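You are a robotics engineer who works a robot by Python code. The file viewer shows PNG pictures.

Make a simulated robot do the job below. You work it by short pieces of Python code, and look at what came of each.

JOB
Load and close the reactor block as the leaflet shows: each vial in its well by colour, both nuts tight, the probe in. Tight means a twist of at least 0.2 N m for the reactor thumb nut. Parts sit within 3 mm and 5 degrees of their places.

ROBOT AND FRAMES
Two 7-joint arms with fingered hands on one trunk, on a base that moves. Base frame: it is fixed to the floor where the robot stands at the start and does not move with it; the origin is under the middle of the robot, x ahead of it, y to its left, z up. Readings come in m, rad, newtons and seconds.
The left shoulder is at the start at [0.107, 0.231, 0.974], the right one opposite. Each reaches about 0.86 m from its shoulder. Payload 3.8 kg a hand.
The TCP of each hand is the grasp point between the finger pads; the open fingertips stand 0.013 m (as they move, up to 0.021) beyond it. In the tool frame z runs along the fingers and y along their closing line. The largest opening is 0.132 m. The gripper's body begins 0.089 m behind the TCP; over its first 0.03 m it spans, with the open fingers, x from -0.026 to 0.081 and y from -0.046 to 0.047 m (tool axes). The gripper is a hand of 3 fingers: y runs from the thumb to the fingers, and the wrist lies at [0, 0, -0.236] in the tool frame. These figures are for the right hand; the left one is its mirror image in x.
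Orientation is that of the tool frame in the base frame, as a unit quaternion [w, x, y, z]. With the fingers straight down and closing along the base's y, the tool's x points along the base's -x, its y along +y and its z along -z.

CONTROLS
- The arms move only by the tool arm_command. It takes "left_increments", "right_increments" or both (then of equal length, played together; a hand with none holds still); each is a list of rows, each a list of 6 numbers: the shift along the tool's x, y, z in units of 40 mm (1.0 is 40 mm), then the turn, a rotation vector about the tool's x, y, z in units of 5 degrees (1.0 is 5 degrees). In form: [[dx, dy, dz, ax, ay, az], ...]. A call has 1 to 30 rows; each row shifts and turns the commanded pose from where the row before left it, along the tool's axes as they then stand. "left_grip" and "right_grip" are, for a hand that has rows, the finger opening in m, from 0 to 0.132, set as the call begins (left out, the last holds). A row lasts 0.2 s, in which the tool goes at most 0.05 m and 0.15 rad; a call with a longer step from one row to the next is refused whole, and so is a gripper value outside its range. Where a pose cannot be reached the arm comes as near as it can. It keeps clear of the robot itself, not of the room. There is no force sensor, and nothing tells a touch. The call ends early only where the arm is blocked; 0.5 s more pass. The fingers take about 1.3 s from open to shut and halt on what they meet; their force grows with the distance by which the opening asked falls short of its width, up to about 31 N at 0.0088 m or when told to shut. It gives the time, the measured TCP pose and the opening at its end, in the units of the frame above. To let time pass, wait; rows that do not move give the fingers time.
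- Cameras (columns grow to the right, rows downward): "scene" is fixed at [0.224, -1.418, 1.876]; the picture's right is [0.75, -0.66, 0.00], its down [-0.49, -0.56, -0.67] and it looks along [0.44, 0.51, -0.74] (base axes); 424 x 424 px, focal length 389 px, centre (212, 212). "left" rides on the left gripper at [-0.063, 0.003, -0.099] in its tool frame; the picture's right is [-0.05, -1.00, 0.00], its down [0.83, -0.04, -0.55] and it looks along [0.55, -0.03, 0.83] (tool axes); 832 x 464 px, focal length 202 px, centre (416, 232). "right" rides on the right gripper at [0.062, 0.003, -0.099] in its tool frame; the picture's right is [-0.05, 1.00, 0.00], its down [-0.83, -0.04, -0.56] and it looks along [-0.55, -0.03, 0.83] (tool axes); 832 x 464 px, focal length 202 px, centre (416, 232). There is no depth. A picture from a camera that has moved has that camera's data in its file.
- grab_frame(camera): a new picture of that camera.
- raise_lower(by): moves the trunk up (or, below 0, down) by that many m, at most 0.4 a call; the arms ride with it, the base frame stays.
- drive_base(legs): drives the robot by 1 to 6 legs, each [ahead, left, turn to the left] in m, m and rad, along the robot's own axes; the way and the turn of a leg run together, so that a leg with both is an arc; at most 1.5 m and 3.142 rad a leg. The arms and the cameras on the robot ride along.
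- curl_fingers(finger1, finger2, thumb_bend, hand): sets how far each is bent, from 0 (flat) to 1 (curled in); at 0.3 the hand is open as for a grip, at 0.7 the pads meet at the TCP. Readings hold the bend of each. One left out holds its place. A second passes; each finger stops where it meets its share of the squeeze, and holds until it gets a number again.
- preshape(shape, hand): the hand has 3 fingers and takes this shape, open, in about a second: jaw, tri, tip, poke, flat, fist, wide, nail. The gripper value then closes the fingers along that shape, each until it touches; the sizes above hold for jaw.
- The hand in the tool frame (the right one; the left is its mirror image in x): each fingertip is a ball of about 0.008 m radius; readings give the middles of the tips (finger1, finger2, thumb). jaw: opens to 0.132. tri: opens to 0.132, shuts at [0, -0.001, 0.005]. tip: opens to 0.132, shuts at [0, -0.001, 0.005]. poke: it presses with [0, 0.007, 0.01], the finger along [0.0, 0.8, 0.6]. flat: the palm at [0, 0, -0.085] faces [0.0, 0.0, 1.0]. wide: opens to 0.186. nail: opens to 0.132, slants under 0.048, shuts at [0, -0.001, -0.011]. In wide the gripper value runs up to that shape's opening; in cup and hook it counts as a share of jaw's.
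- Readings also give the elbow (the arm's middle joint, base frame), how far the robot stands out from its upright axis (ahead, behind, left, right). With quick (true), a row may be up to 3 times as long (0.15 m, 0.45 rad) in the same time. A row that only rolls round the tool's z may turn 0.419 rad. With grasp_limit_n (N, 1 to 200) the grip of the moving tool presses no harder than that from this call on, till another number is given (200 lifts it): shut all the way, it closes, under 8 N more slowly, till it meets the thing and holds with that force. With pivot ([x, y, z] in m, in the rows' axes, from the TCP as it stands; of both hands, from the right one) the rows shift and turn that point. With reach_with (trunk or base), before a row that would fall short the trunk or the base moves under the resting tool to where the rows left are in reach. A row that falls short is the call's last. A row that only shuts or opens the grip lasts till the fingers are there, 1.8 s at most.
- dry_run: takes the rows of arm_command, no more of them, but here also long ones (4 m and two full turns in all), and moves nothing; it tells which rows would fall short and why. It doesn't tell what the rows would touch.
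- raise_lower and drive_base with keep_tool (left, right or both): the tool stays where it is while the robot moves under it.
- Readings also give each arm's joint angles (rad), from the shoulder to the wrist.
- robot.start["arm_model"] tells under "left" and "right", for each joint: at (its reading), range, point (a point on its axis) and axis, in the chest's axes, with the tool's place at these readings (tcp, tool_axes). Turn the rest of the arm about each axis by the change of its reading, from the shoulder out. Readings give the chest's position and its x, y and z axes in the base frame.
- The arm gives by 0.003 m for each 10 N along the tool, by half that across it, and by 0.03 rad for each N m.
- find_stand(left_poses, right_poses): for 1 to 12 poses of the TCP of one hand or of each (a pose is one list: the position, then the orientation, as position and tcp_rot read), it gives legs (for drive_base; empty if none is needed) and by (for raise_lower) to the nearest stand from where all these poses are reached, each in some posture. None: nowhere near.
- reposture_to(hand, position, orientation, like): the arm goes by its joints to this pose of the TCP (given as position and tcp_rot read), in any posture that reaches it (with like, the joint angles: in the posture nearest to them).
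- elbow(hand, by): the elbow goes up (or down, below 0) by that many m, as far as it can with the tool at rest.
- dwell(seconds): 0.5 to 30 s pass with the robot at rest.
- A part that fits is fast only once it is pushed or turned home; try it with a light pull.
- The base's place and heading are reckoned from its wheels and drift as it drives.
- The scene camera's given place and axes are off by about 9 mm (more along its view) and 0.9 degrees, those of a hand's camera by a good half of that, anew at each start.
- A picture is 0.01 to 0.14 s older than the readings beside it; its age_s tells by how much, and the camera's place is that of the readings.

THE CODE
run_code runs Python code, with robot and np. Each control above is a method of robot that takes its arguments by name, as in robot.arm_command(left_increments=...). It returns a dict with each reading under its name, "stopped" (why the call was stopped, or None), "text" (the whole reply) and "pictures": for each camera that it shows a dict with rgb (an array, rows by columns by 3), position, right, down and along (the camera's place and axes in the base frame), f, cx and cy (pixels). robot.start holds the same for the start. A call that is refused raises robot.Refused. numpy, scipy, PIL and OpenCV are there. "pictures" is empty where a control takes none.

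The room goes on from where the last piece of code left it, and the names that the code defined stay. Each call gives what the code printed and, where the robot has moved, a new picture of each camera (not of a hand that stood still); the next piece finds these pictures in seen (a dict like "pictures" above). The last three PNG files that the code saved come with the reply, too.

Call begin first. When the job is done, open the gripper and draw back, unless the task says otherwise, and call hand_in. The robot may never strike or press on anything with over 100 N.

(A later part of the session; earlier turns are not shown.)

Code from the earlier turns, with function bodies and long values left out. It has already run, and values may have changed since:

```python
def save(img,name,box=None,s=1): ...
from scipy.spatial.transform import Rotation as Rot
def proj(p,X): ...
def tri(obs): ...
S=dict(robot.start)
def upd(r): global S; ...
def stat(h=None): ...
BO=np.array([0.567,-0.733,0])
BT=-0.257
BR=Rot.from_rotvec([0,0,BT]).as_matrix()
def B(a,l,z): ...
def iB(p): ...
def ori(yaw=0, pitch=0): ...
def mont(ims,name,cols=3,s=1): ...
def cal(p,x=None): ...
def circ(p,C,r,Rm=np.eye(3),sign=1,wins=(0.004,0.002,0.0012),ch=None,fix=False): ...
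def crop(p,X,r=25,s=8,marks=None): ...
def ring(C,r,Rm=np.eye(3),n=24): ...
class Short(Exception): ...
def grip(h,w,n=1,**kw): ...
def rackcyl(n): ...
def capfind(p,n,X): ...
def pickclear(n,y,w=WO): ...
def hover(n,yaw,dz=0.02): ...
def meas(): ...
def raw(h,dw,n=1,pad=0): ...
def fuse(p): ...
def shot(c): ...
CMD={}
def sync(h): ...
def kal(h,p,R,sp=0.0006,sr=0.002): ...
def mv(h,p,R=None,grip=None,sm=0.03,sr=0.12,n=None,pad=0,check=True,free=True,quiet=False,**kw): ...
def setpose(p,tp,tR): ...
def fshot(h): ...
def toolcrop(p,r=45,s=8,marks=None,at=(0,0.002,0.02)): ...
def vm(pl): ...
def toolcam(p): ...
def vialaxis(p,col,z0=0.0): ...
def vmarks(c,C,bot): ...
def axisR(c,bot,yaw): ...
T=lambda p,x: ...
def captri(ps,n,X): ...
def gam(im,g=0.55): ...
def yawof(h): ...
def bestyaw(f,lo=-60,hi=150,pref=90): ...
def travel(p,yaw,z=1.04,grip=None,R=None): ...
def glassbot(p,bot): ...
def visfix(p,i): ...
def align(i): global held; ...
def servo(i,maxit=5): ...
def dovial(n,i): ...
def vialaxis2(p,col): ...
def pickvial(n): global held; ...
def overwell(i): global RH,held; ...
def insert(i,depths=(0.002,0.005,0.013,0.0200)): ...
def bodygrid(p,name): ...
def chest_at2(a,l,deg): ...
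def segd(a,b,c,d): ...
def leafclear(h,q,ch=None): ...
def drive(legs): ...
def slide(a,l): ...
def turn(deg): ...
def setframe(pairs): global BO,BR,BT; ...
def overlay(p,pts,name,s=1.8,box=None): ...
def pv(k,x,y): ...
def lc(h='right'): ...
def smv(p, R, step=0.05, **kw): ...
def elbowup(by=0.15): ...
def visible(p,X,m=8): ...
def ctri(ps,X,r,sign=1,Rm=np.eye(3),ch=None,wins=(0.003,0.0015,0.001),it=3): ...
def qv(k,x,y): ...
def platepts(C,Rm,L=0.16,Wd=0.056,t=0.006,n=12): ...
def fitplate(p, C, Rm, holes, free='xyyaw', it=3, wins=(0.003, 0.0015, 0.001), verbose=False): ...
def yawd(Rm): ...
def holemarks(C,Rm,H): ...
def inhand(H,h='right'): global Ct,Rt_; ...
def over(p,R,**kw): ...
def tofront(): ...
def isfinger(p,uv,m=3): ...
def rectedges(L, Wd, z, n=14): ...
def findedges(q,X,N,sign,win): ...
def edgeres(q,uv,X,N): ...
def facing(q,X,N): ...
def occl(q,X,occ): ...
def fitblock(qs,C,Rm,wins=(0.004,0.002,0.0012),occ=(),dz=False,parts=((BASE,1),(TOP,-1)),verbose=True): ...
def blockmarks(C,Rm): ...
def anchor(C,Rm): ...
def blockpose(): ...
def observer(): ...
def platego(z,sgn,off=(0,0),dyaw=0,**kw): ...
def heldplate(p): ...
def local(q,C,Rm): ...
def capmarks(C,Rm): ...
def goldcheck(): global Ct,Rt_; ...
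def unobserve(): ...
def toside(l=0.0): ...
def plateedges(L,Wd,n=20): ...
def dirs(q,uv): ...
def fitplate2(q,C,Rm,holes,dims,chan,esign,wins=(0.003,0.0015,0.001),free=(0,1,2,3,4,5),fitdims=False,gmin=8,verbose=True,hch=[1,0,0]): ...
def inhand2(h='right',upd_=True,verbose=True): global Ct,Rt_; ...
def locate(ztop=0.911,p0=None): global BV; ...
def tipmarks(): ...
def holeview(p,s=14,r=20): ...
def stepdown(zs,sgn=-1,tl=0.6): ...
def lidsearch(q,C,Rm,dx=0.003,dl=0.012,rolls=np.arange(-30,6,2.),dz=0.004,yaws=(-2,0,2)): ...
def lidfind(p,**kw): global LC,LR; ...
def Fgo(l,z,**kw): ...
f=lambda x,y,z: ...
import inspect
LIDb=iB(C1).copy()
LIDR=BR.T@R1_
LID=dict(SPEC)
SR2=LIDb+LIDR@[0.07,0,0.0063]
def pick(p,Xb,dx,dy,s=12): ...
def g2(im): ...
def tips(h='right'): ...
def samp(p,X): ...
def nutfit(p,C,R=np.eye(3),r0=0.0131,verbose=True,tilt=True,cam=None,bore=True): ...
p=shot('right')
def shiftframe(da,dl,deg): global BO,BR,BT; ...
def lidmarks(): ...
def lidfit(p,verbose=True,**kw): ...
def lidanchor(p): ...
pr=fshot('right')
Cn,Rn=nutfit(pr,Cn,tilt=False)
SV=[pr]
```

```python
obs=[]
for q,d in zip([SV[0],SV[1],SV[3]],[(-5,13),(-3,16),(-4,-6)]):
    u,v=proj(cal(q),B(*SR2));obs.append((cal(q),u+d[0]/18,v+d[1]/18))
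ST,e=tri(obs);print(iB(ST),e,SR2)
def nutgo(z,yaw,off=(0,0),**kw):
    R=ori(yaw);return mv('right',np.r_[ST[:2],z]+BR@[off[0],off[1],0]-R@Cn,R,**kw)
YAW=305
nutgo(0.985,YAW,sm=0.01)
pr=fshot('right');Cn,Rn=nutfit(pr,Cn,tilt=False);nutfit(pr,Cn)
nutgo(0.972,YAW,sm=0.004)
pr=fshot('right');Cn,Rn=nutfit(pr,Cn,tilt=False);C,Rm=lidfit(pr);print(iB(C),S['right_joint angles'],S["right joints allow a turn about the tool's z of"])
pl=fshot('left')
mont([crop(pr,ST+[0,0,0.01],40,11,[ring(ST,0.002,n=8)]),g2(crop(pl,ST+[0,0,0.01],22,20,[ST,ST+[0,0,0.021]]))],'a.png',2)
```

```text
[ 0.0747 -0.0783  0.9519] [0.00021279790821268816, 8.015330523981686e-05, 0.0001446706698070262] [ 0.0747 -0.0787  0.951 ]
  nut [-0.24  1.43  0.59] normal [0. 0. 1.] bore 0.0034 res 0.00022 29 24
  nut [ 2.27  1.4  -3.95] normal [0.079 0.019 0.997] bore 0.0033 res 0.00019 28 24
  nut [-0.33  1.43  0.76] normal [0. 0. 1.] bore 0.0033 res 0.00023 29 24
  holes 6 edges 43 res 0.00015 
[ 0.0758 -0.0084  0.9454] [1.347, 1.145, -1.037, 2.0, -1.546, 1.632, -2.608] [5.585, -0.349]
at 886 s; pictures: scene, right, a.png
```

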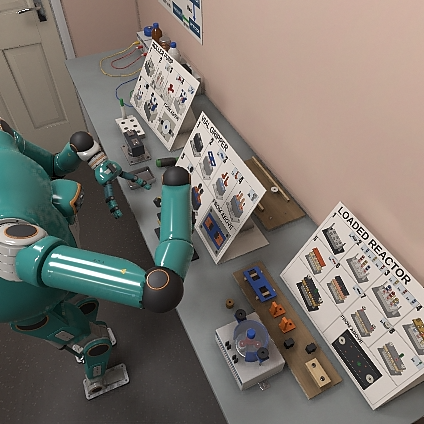

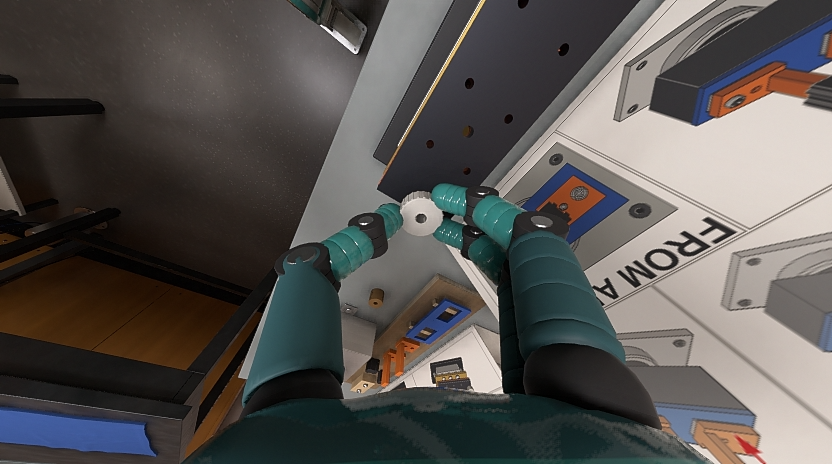

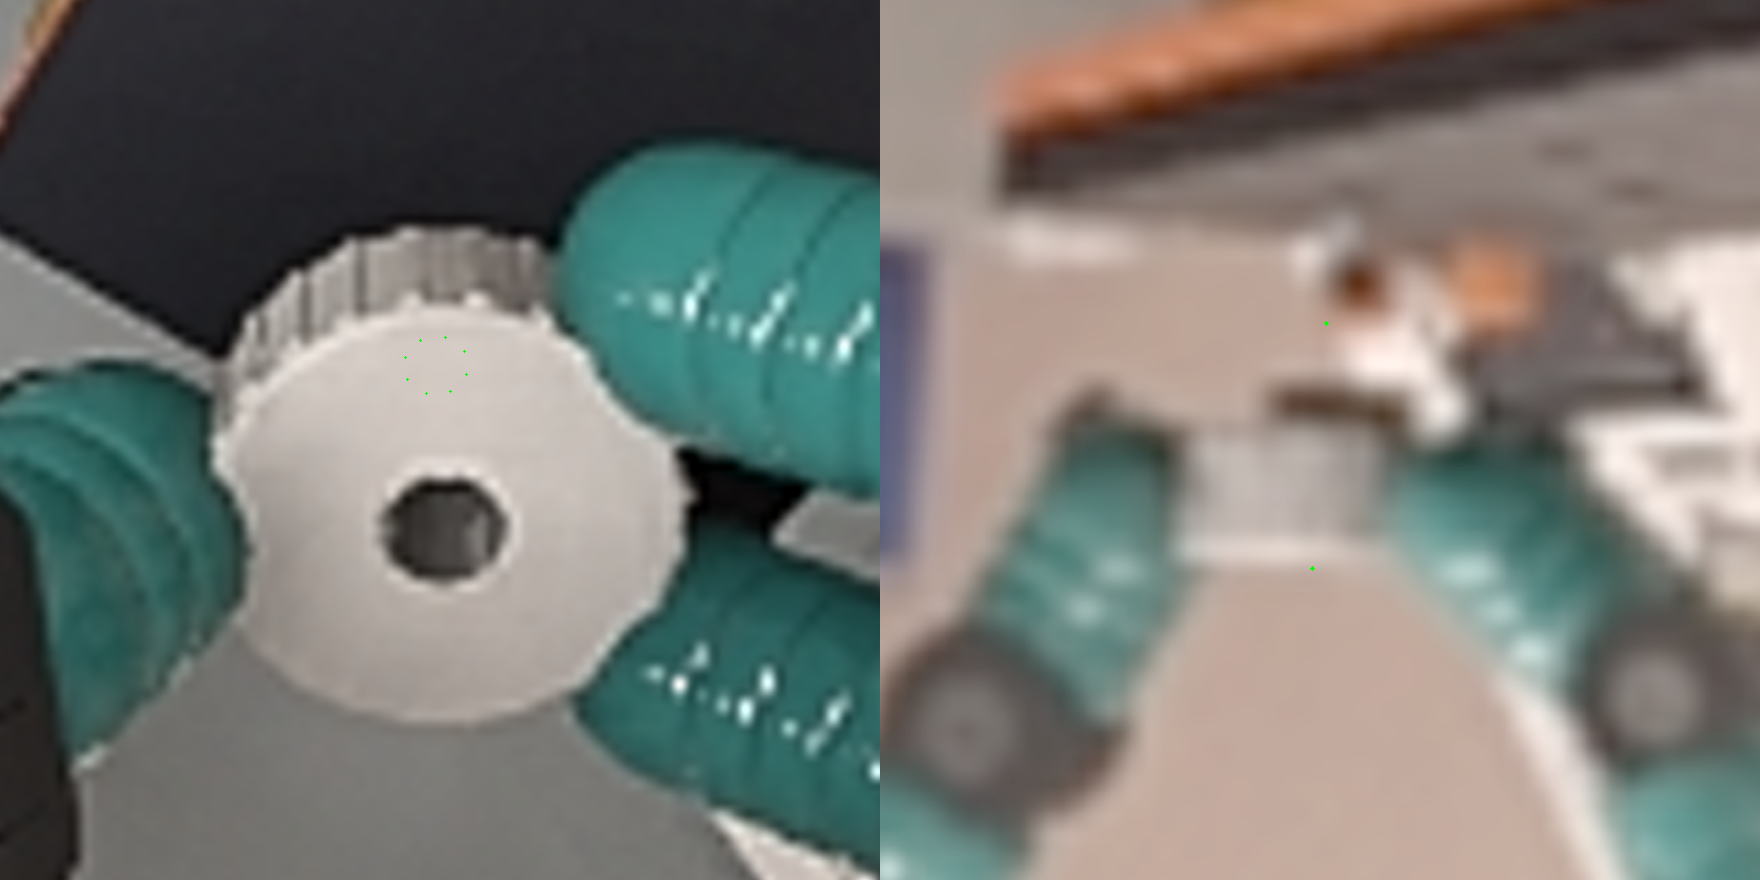

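```python
def nutstate(tag='',h='right'):
    p=shot(h);er=BR.T@(p['tp']-CMD[h][0]);Rerr=np.degrees(Rot.from_matrix(CMD[h][1].T@p['tR']).as_rotvec())
    t=toolcam(p);c,r,e=circ(t,Cn,0.0033,np.eye(3),1,wins=(0.002,0.0012,0.001));uv=proj(t,c)
    setpose(p,*CMD[h]);C,Rm=lidfit(p,verbose=False,free=(0,1,2,5));dl=(B(*LIDb)-C)*1000 # true hand position minus commanded
    print(tag,'zcmd %.4f'%CMD[h][0][2],'read err',np.round(er*1000,1),'rot',np.round(Rerr,1),'| by lid',np.round(BR.T@dl,1),'| bore px',np.round(uv,2),'w %.4f'%S[h+'_grip_width'])
    return p
nutstate('hover')
ims=[]
for z in (0.969,0.9675,0.966,0.9645,0.963):
    nutgo(z,YAW,sm=0.002,free=False);p=nutstate();pl=shot('left');ims.append(g2(crop(pl,ST+[0,0,0.006],16,12,[])))
mont(ims,'a.png',5)
```

```text
hover zcmd 0.9731 read err [-0.2  0.3  0.5] rot [-0.1  0.2 -0.1] | by lid [ 0.6 -0.3 -0.6] | bore px [421.09 218.6 ] w 0.0172
 zcmd 0.9698 read err [ 0.6 -1.  -1. ] rot [-0.2 -0.1 -0.1] | by lid [ 1.5 -0.6 -0.9] | bore px [421.07 218.62] w 0.0172
 zcmd 0.9683 read err [ 0.4 -0.6 -0.2] rot [-0.2 -0.2 -0.1] | by lid [ 1.5 -0.8 -0.5] | bore px [421.06 218.58] w 0.0172
 zcmd 0.9668 read err [ 0.2 -0.3 -0.9] rot [-0.2 -0.1 -0.1] | by lid [ 1.7 -0.8 -0.6] | bore px [421.05 218.6 ] w 0.0172
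 zcmd 0.9653 read err [ 1.  -0.2 -0.3] rot [-0.2 -0.1 -0.1] | by lid [ 1.6 -0.9 -0.3] | bore px [421.06 218.59] w 0.0172
 zcmd 0.9638 read err [ 0.7 -0.8 -0.6] rot [-0.2 -0.1 -0.1] | by lid [ 0.9 -0.7 -0.6] | bore px [420.85 218.27] w 0.0172
at 889 s; pictures: scene, right, a.png
```

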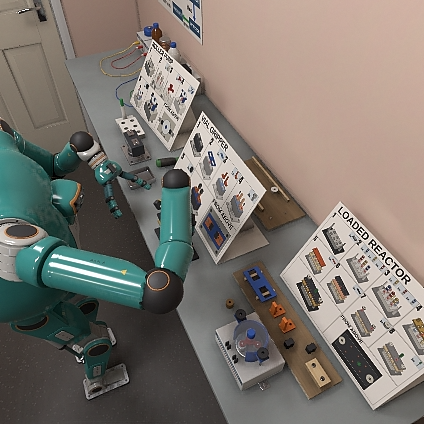

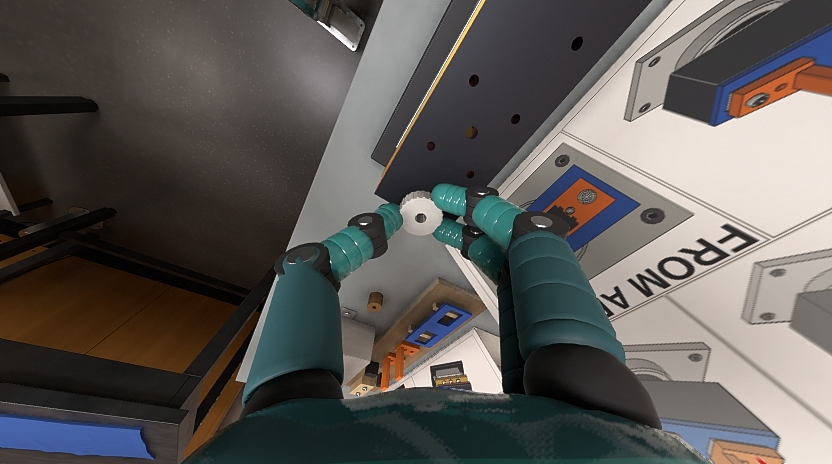

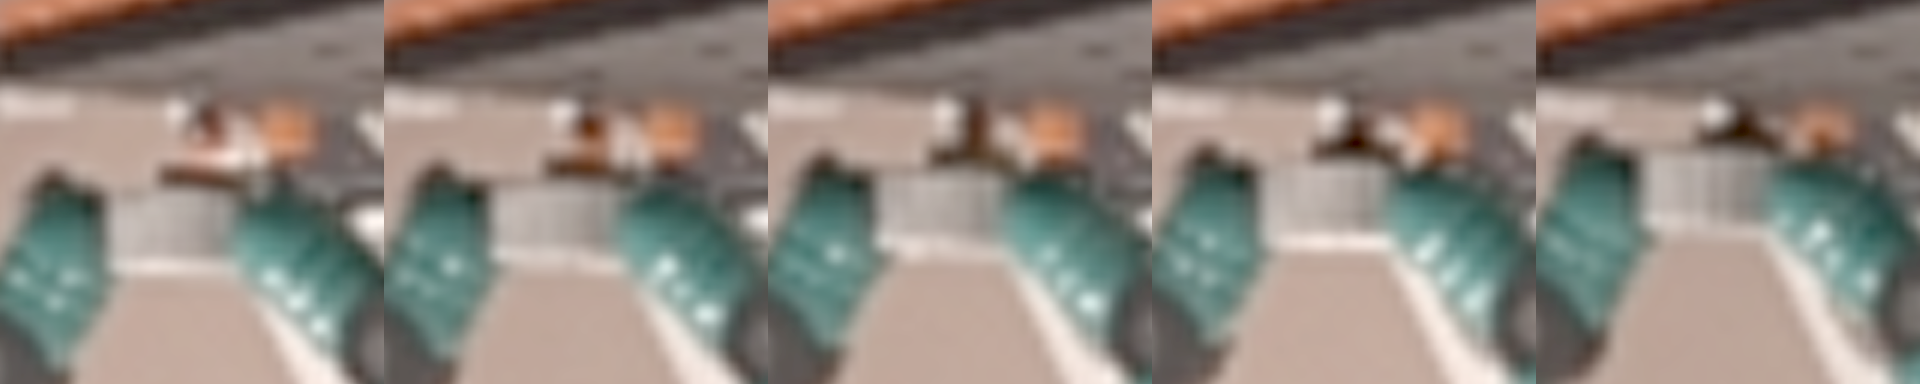

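```python
ST=ST+BR@[-0.0008,0.0006,0]
ims=[]
for z in (0.963,0.962,0.961,0.960):
    nutgo(z,YAW,sm=0.002,free=False);p=nutstate();pl=shot('left');ims.append(g2(crop(pl,ST+[0,0,0.006],16,14,[])))
    nutfit(p,Cn,tilt=False)
mont(ims,'a.png',4)
```

```text
zcmd 0.9638 read err [ 1.3 -1.3 -0.7] rot [-0.3 -0.1  0. ] | by lid [ 1.6 -1.2 -0.6] | bore px [420.97 218.53] w 0.0172
  nut [-0.74  1.36  1.55] normal [0. 0. 1.] bore 0.0034 res 0.00023 27 24
 zcmd 0.9628 read err [ 1.3 -1.3 -0.1] rot [-0.3 -0.1 -0. ] | by lid [ 1.6 -1.2  0.1] | bore px [420.94 218.75] w 0.0172
  nut [-0.72  1.33  1.18] normal [0. 0. 1.] bore 0.0033 res 0.00023 25 24
 zcmd 0.9618 read err [ 0.7 -1.8  1.1] rot [-0.2 -0.2  0. ] | by lid [ 1.6 -0.9  0.8] | bore px [420.77 219.39] w 0.0172
  nut [-0.85  1.22  0.61] normal [0. 0. 1.] bore 0.0034 res 0.00022 19 24
 zcmd 0.9608 read err [ 0.7 -1.8  1.7] rot [-0.3 -0.1 -0.1] | by lid [ 1.6 -1.1  1.5] | bore px [420.89 219.37] w 0.0171
  nut [-0.8   1.29  0.56] normal [0. 0. 1.] bore 0.0034 res 0.00023 18 24
at 890 s; pictures: scene, a.png
```

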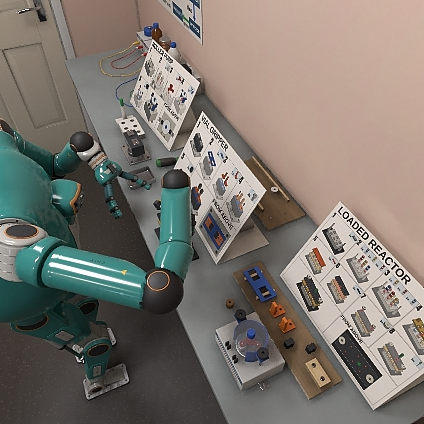

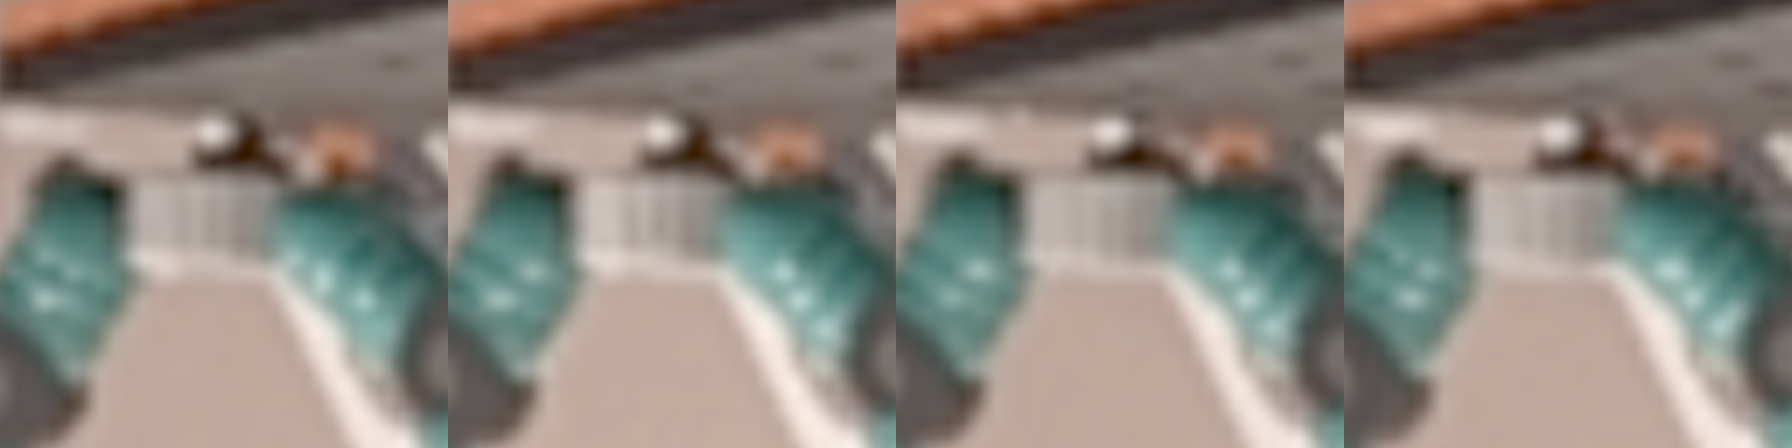

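```python
ST=ST+BR@[0.0012,-0.0010,0]
def twist(dyaw,z=None,step=7.5,h='right',pad=0,grip_=None):
    # turn about the nut's axis (nut centre Cn in the tool, stud ST), ending with nut-top command height z
    global YAW
    p0,R0=CMD[h];X0=p0+R0@Cn;X1=np.r_[ST[:2],X0[2] if z is None else z]
    n=max(1,int(np.ceil(abs(dyaw)/step)));rows=[];pp,Rp=p0,R0
    for k in range(1,n+1):
        Rk=ori(YAW+dyaw*k/n);pk=X0+(X1-X0)*k/n-Rk@Cn
        rows.append([float(x) for x in np.r_[Rp.T@(pk-pp)/0.04,np.degrees(Rot.from_matrix(Rp.T@Rk).as_rotvec())/5]]);pp,Rp=pk,Rk
    rows+=[[0]*6]*pad
    for i in range(0,len(rows),30):
        a={h+'_increments':rows[i:i+30]}
        if grip_ is not None: a[h+'_grip']=grip_
        r=upd(robot.arm_command(**a))
        if r.get('stopped') or 'short' in r['text']: print(r['text'][:600]);sync(h);raise Short(str(r.get('stopped')))
    CMD[h]=[pp,Rp];YAW+=dyaw
Cn=np.array([-0.0005,0.0014,0.0005])
nutgo(0.9608,YAW,sm=0.002,free=False);nutstate()
ims=[];PS=[]
for k in range(2):
    twist(-45);p=nutstate('yaw %d'%YAW);PS.append(p);pl=shot('left');ims.append(g2(crop(pl,ST+[0,0,0.006],16,14,[])));ims.append(crop(p,p['tp']+p['tR']@Cn,32,7,[]))
mont(ims,'a.png',4)
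```

```text
zcmd 0.9613 read err [-0.3 -1.1  1.2] rot [-0.3 -0.1 -0.1] | by lid [ 0.6 -0.3  1. ] | bore px [420.74 219.13] w 0.0169
yaw 260 zcmd 0.9613 read err [-0.  -0.2  1.2] rot [-0.2 -0.1  0.2] | by lid [ 0.4 -0.5  0.3] | bore px [420.38 219.48] w 0.0169
yaw 215 zcmd 0.9613 read err [-0.3 -1.6  0.7] rot [-0.1 -0.3 -0.1] | by lid [-0.6 -0.4 -0. ] | bore px [420.51 219.85] w 0.0174
at 894 s; pictures: scene, right, a.png
```

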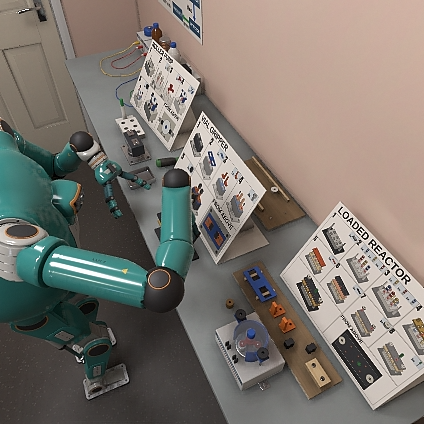

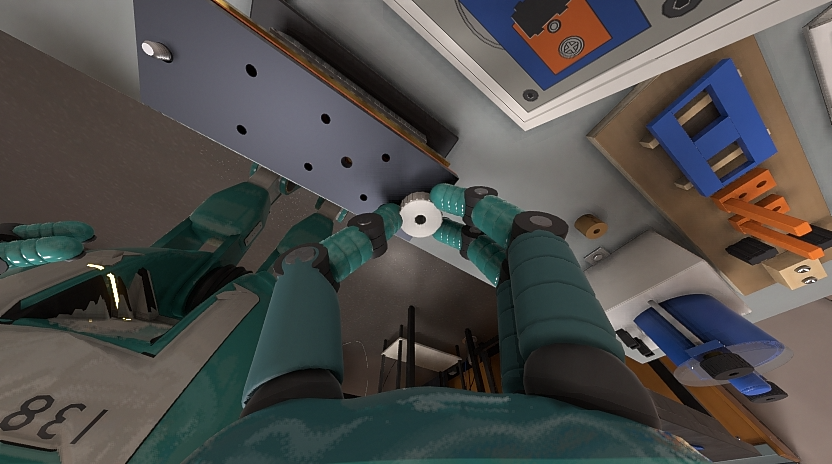

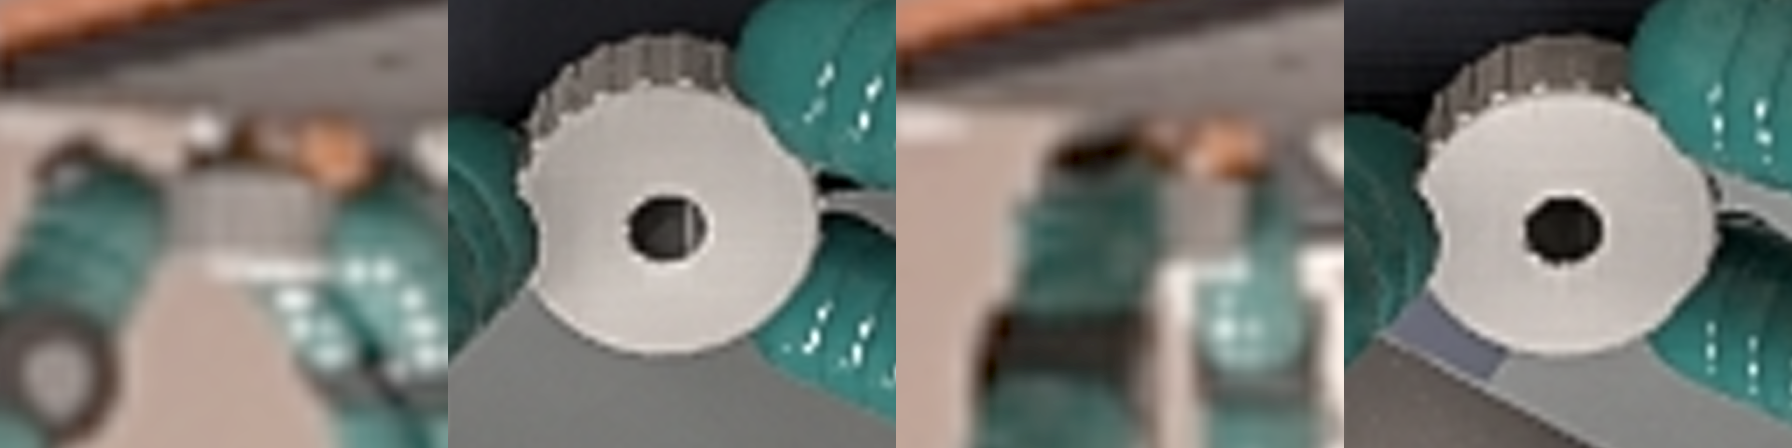

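```python
def ridges(p,c=None,dz=0.005):
    # brightness along the knurl facing the camera, vs angle in the tool frame
    t=toolcam(p);c=Cn if c is None else c;th=np.radians(np.arange(-55,20,0.5))
    return np.mean([samp(t,c+np.c_[0.0131*np.cos(th),0.0131*np.sin(th),np.full(len(th),d)]).mean(1) for d in (0.003,0.005,0.007)],0)
def nutstate(tag='',h='right'):
    p=shot(h);er=BR.T@(p['tp']-CMD[h][0]);Rerr=np.degrees(Rot.from_matrix(CMD[h][1].T@p['tR']).as_rotvec())
    t=toolcam(p);c,r,e=circ(t,Cn,0.0033,np.eye(3),1,wins=(0.002,0.0012,0.001));uv=proj(t,c);p['bore']=c
    setpose(p,*CMD[h])
    try:
        C,Rm=lidfit(p,verbose=False,free=(0,1,2,5));sl=LIDR.T@(iB(ST)-LIDb);dl=(ST-(C+Rm@sl))*1000;ly=np.degrees(Rot.from_matrix((BR@LIDR).T@Rm).as_rotvec())[2]
    except Exception: dl=np.full(3,np.nan);ly=np.nan
    print(tag,'zcmd %.4f'%CMD[h][0][2],'read',np.round(er*1000,1),'rot',np.round(Rerr,2),'| lid',np.round(BR.T@dl,1),'yaw %.2f'%ly,'| bore',np.round(uv,2),'w %.4f'%S[h+'_grip_width'])
    return p
ims=[]
for k in range(4):
    twist(-45,z=0.9605-0.0002*k);p=nutstate('yaw %d'%YAW);PS.append(p);ims.append(crop(p,p['tp']+p['tR']@Cn,32,7,[]))
pl=shot('left');ims.append(g2(crop(pl,ST+[0,0,0.006],16,14,[])))
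mont(ims,'a.png',4);print(S["right joints allow a turn about the tool's z of"])
```

```text
yaw 170 zcmd 0.9610 read [-0.8  0.1  0.6] rot [-0.17  0.12  0.16] | lid [-0.7  0.3 -0.3] yaw 0.16 | bore [420.67 219.95] w 0.0176
yaw 125 zcmd 0.9608 read [-0.4  1.   0.2] rot [-0.14 -0.03  0.21] | lid [-0.   0.5  0.4] yaw 0.19 | bore [421.87 220.3 ] w 0.0177
yaw 80 zcmd 0.9606 read [-0.1  0.7  1.2] rot [ 0.03 -0.15  0.36] | lid [ 0.5 -0.   1.2] yaw 0.21 | bore [422.06 220.04] w 0.0177
yaw 35 zcmd 0.9604 read [0.  0.2 0.7] rot [-0.09 -0.07  0.3 ] | lid [ 0.9  0.6 -2.3] yaw 0.26 | bore [422.17 219.53] w 0.0176
[0.873, -5.061]
at 900 s; pictures: scene, right, a.png
```

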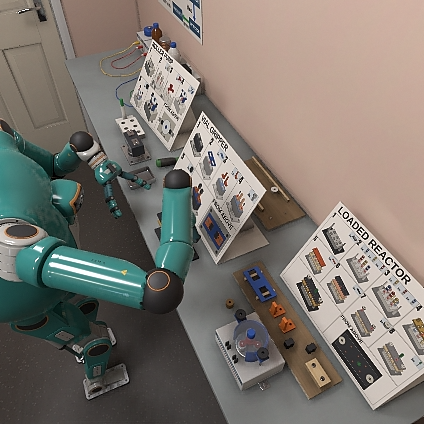

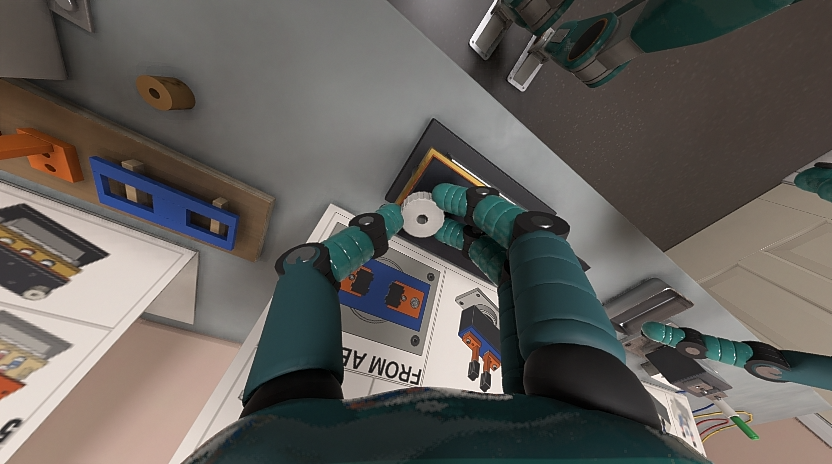

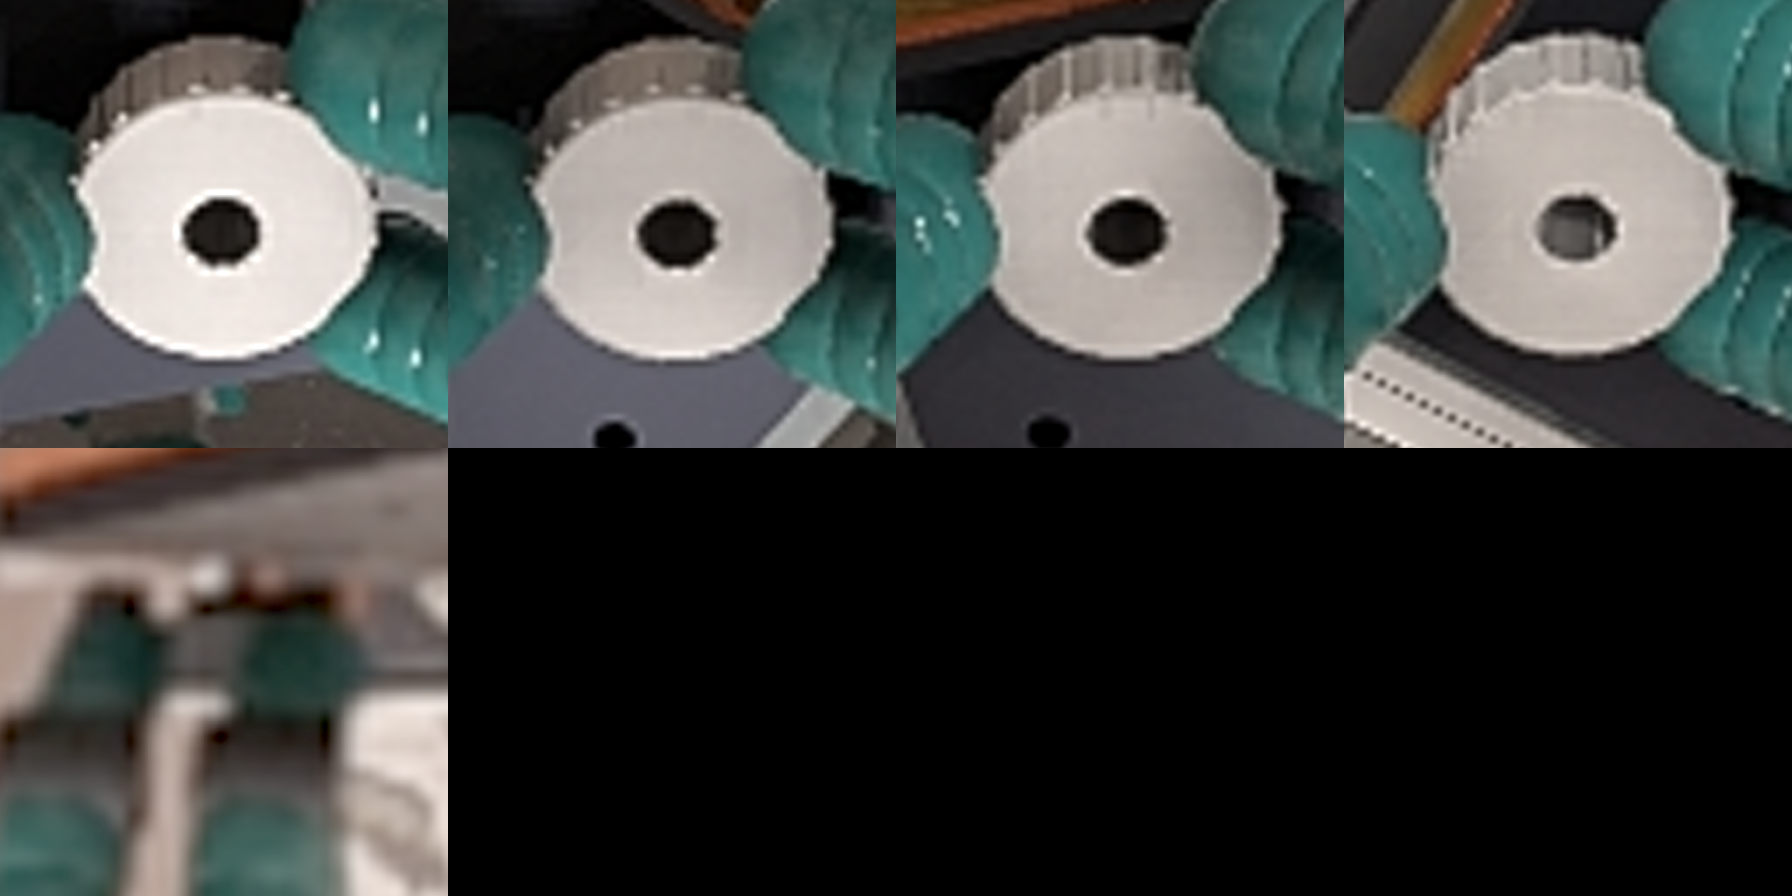

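```python
p0=CMD['right'][0].copy();ims=[]
for dz in (0.002,0.0035,0.001):
    mv('right',p0+[0,0,dz],sm=0.002,free=False);p=nutstate('pull %.4f'%dz);pl=shot('left');ims.append(g2(crop(pl,ST+[0,0,0.006],16,14,[])))
mont(ims,'a.png',4)
```

```text
pull 0.0020 zcmd 0.9624 read [-0.  -0.  -0.8] rot [-0.12 -0.05  0.38] | lid [-1.6 -0.9 -0.2] yaw 0.32 | bore [422.36 219.28] w 0.0176
pull 0.0035 zcmd 0.9639 read [-0.   0.1 -2.1] rot [-0.09 -0.    0.41] | lid [-2.2 -3.3  2.6] yaw 0.58 | bore [421.86 218.95] w 0.0172
pull 0.0010 zcmd 0.9614 read [ 0.1  0.  -0. ] rot [-0.01 -0.04  0.27] | lid [-0.   0.5 -1.6] yaw 0.24 | bore [422.03 219.24] w 0.0175
at 902 s; pictures: scene, a.png
```

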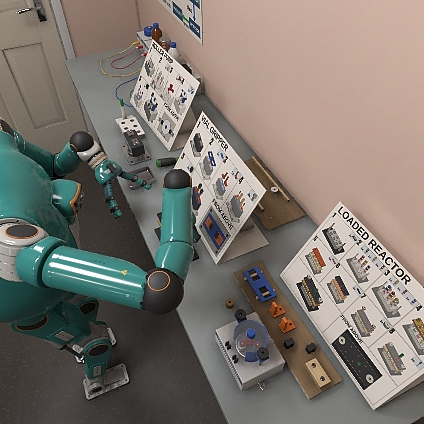

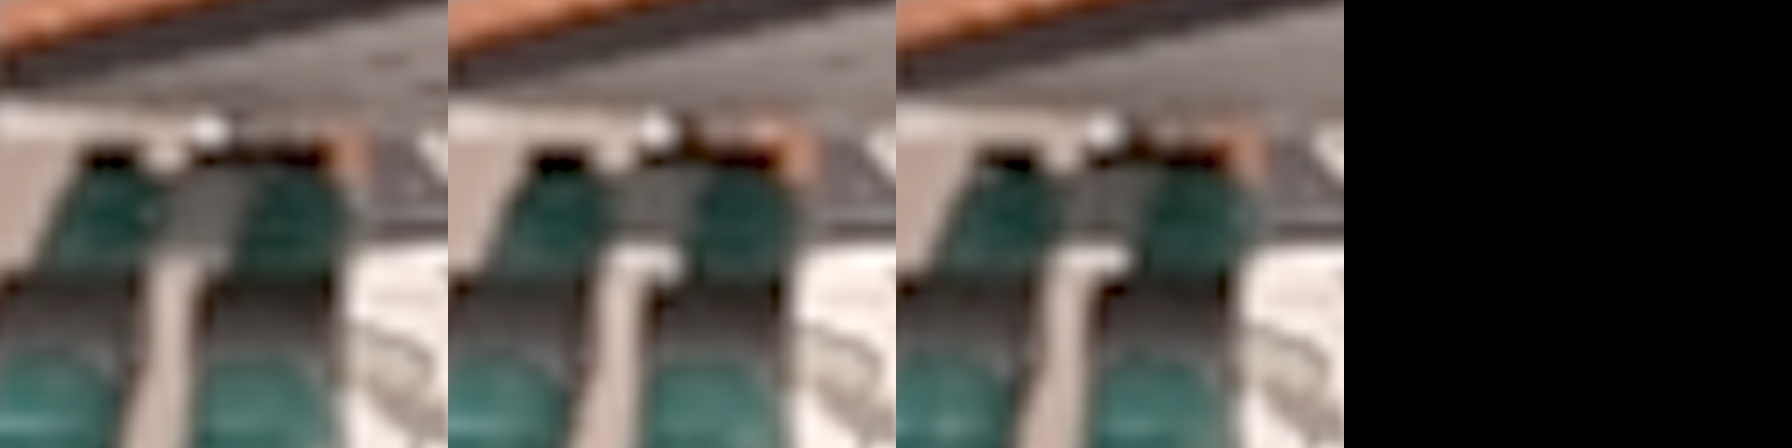

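```python
def rewind(to=305,zt=None,n=4,w=0.038):
    global ST,FV
    grip('right',w,n=3);FV=[]
    z=(CMD['right'][0]+CMD['right'][1]@Cn)[2]+0.003
    d=(to-YAW)/n
    for k in range(n):
        twist(d,z=z);FV.append(fshot('right'))
    X,r,e=ctri(FV,np.r_[ST[:2],z-0.003],0.0033,sign=1,wins=(0.002,0.0012,0.001))
    hs=[]
    for p in FV:
        C,Rm=lidfit(p,verbose=False,free=(0,1,2,5));hs.append(C[2])
    print('free nut',iB(X),'ST',iB(ST),r,e,'lid z',np.round(hs,4))
    return X
X=rewind()
mont([crop(p,X,32,7,[]) for p in FV],'a.png',4)
```

```text
free nut [ 0.074  -0.0777  0.9629] ST [ 0.0751 -0.0787  0.9519] 0.003260860366270035 [0.     0.0002 0.0002 0.0003] lid z [0.9452 0.9454 0.9454 0.944 ]
at 912 s; pictures: scene, right, a.png
```

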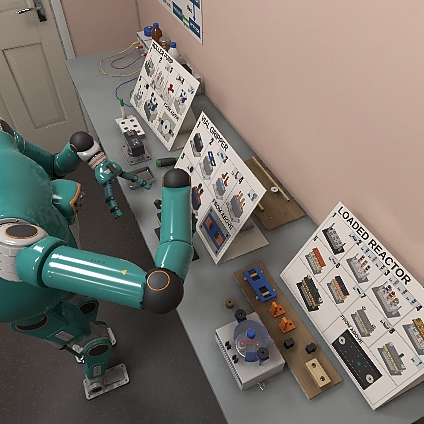

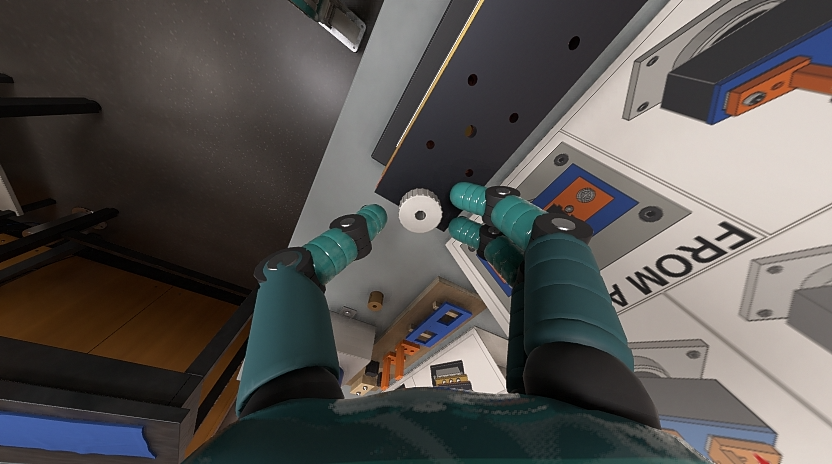

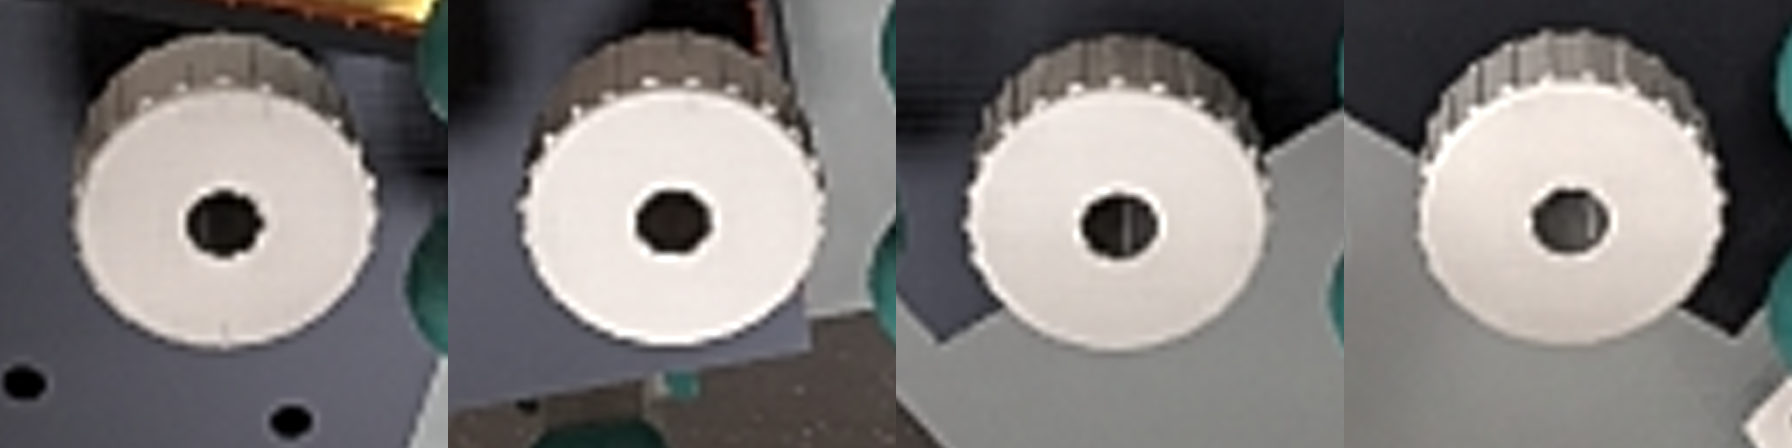

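```python
def phase(p,c=None,a0=-52,a1=23):
    t=toolcam(p);c=p['bore'] if c is None else c;th=np.radians(np.arange(a0,a1,0.5));out=[]
    for r in (0.0135,0.0138,0.0141):
        I=samp(t,c+np.c_[r*np.cos(th),r*np.sin(th),0*th]).mean(1);I=I-np.polyval(np.polyfit(th,I,3),th);out.append((I*np.hanning(len(th))*np.exp(1j*24*th)).mean())
    z=np.sum(out);return np.degrees(np.angle(z))/24,abs(z)
for p in PS[2:]: print(np.round(phase(p),2))
ST=np.r_[X[:2],ST[2]];Cn=np.array([-0.0003,0.0018,0.001]);ZN=X[2]
def regrip(w=0.0148):
    nutgo(ZN,YAW,sm=0.002,free=False);p=shot('right');c,_=nutfit(p,Cn,tilt=False)
    grip('right',0.024,n=1);grip('right',w,n=2);p=nutstate('grip');print('   phase',np.round(phase(p),2),tips());return p
def stroke(n,step=37.5,pitch=0.001,stop=3.0):
    global ZN,PS
    PS=[];ph0=phase(nutstate('start'))[0]
    for k in range(n):
        ZN-=pitch*step/360;twist(-step,z=ZN);p=nutstate('yaw %d'%YAW);ph,a=phase(p);d=(ph-ph0+7.5)%15-7.5;ph0=ph;print('   phase %.1f amp %.1f slip %.1f'%(ph,a,d));PS.append(p)
        if abs(d)>stop: break
    mont([crop(p,p['tp']+p['tR']@Cn,32,7,[]) for p in PS],'a.png',4)
regrip();stroke(8)
```

```text
[-6.16 15.15]
[-6.15 13.01]
[-4.82 15.69]
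[-4.4   9.34]
  nut [-0.43  1.27  2.16] normal [0. 0. 1.] bore 0.0033 res 0.00022 72 24
grip zcmd 0.9639 read [ 0.5 -0.4 -0. ] rot [-0.1   0.04  0.24] | lid [ 0.7 -1.   0.1] yaw 0.42 | bore [422.26 217.82] w 0.0202
   phase [ 5.35 14.16] [[11.8, 17.6, 4.2], [-12.5, 17.1, 5.1], [0.3, -16.8, 2.3]]
start zcmd 0.9639 read [ 0.5 -0.4 -0. ] rot [-0.1   0.04  0.24] | lid [ 0.7 -1.   0.2] yaw 0.38 | bore [422.25 217.82] w 0.0202
yaw 267 zcmd 0.9638 read [ 0.5 -0.3 -0. ] rot [-0.13  0.01 -0.07] | lid [ 1.  -0.8  0.2] yaw -0.05 | bore [421.97 217.68] w 0.0202
   phase 3.5 amp 15.6 slip -1.8
yaw 230 zcmd 0.9637 read [ 0.7 -0.8  0.3] rot [-0.17  0.02  0.21] | lid [ 0.9 -0.8 -0.6] yaw 0.18 | bore [421.69 217.95] w 0.0203
   phase 3.3 amp 17.0 slip -0.3
yaw 192 zcmd 0.9636 read [ 0.5 -1.  -0.1] rot [ 0.12 -0.01  0.28] | lid [ 0.9 -0.7  0.2] yaw 0.23 | bore [421.89 217.68] w 0.0204
   phase 2.8 amp 7.0 slip -0.5
yaw 155 zcmd 0.9635 read [ 0.3 -0.4  0.4] rot [ 0.19  0.07 -0.01] | lid [ 1.4 -1.   0.5] yaw -0.19 | bore [421.67 217.87] w 0.0194
   phase 2.0 amp 9.9 slip -0.7
yaw 117 zcmd 0.9634 read [ 0.4 -1.  -0.5] rot [ 0.22 -0.03  0.1 ] | lid [ 1.2 -1.1  0.4] yaw -0.04 | bore [421.58 217.96] w 0.0196
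   phase 0.8 amp 7.0 slip -1.2
yaw 80 zcmd 0.9633 read [ 0.2 -0.9  0.6] rot [ 0.19 -0.13 -0.12] | lid [ 1.2 -1.1  0.7] yaw -0.11 | bore [421.82 217.64] w 0.0196
   phase 3.3 amp 11.7 slip 2.5
yaw 42 zcmd 0.9632 read [ 1.1 -0.9  1.4] rot [ 0.23 -0.18 -0.17] | lid [ 1.  -1.1  0.8] yaw -0.23 | bore [421.81 217.55] w 0.0196
   phase 2.6 amp 6.7 slip -0.8
yaw 5 zcmd 0.9631 read [ 0.5 -0.7  0.1] rot [ 0.15 -0.15 -0.05] | lid [ 1.3 -1.1  0.7] yaw -0.19 | bore [421.88 217.4 ] w 0.0196
   phase 1.4 amp 8.7 slip -1.2
at 929 s; pictures: scene, right, a.png
```

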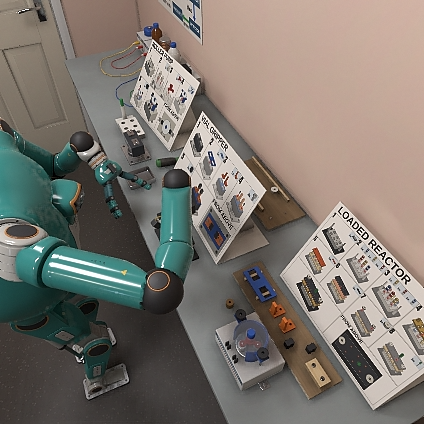

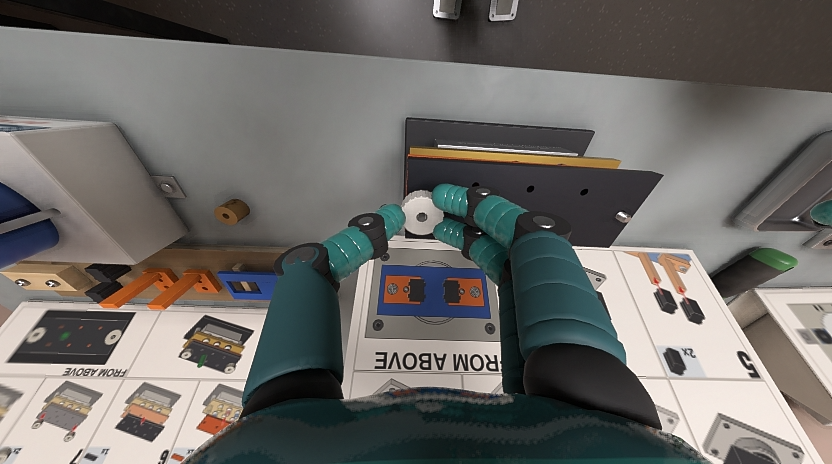

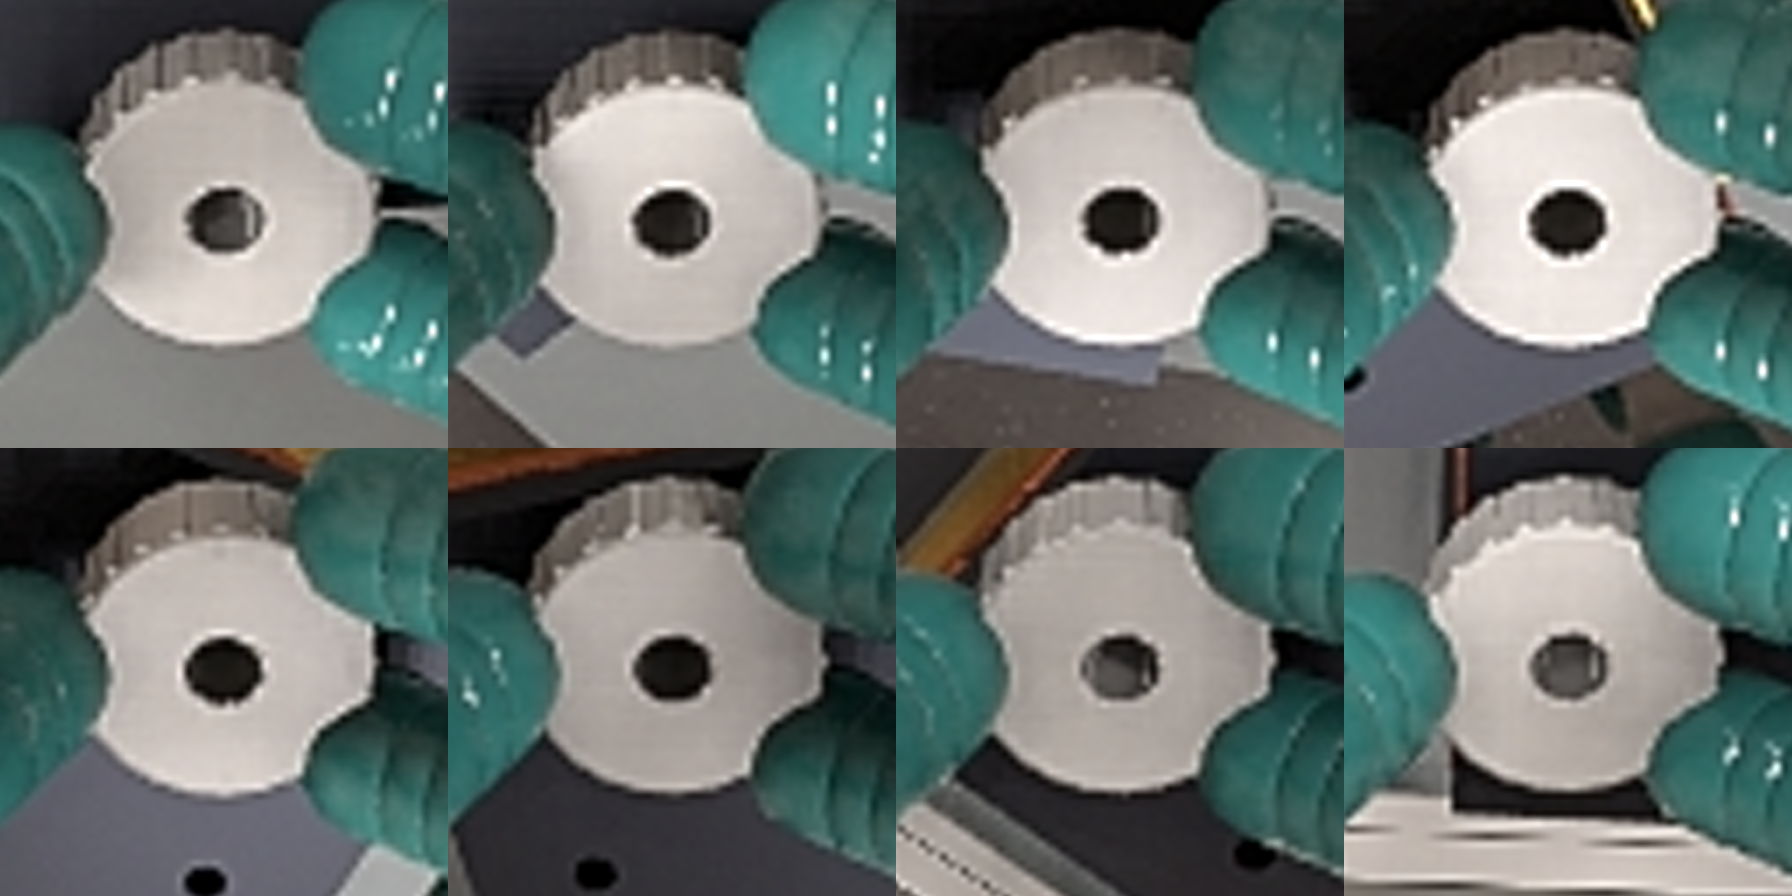

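```python
X=rewind()
for p in FV:
    c,_=nutfit(p,p['tR'].T@(X-p['tp']),tilt=False,verbose=False);print(iB(p['tp']+p['tR']@c))
pl=shot('left');save(g2(crop(pl,ST+[0,0,0.006],20,20,[])),'a.png')
```

```text
free nut [ 0.0743 -0.0774  0.961 ] ST [ 0.074  -0.0777  0.9519] 0.003263507655623771 [0.0008 0.0004 0.0005 0.0005] lid z [0.9432 0.9443 0.9443 0.9438]
[ 0.075  -0.0775  0.9604]
[ 0.0737 -0.0768  0.9597]
[ 0.0734 -0.0777  0.96  ]
[ 0.0741 -0.0779  0.9601]
at 941 s; pictures: scene, right, a.png
```

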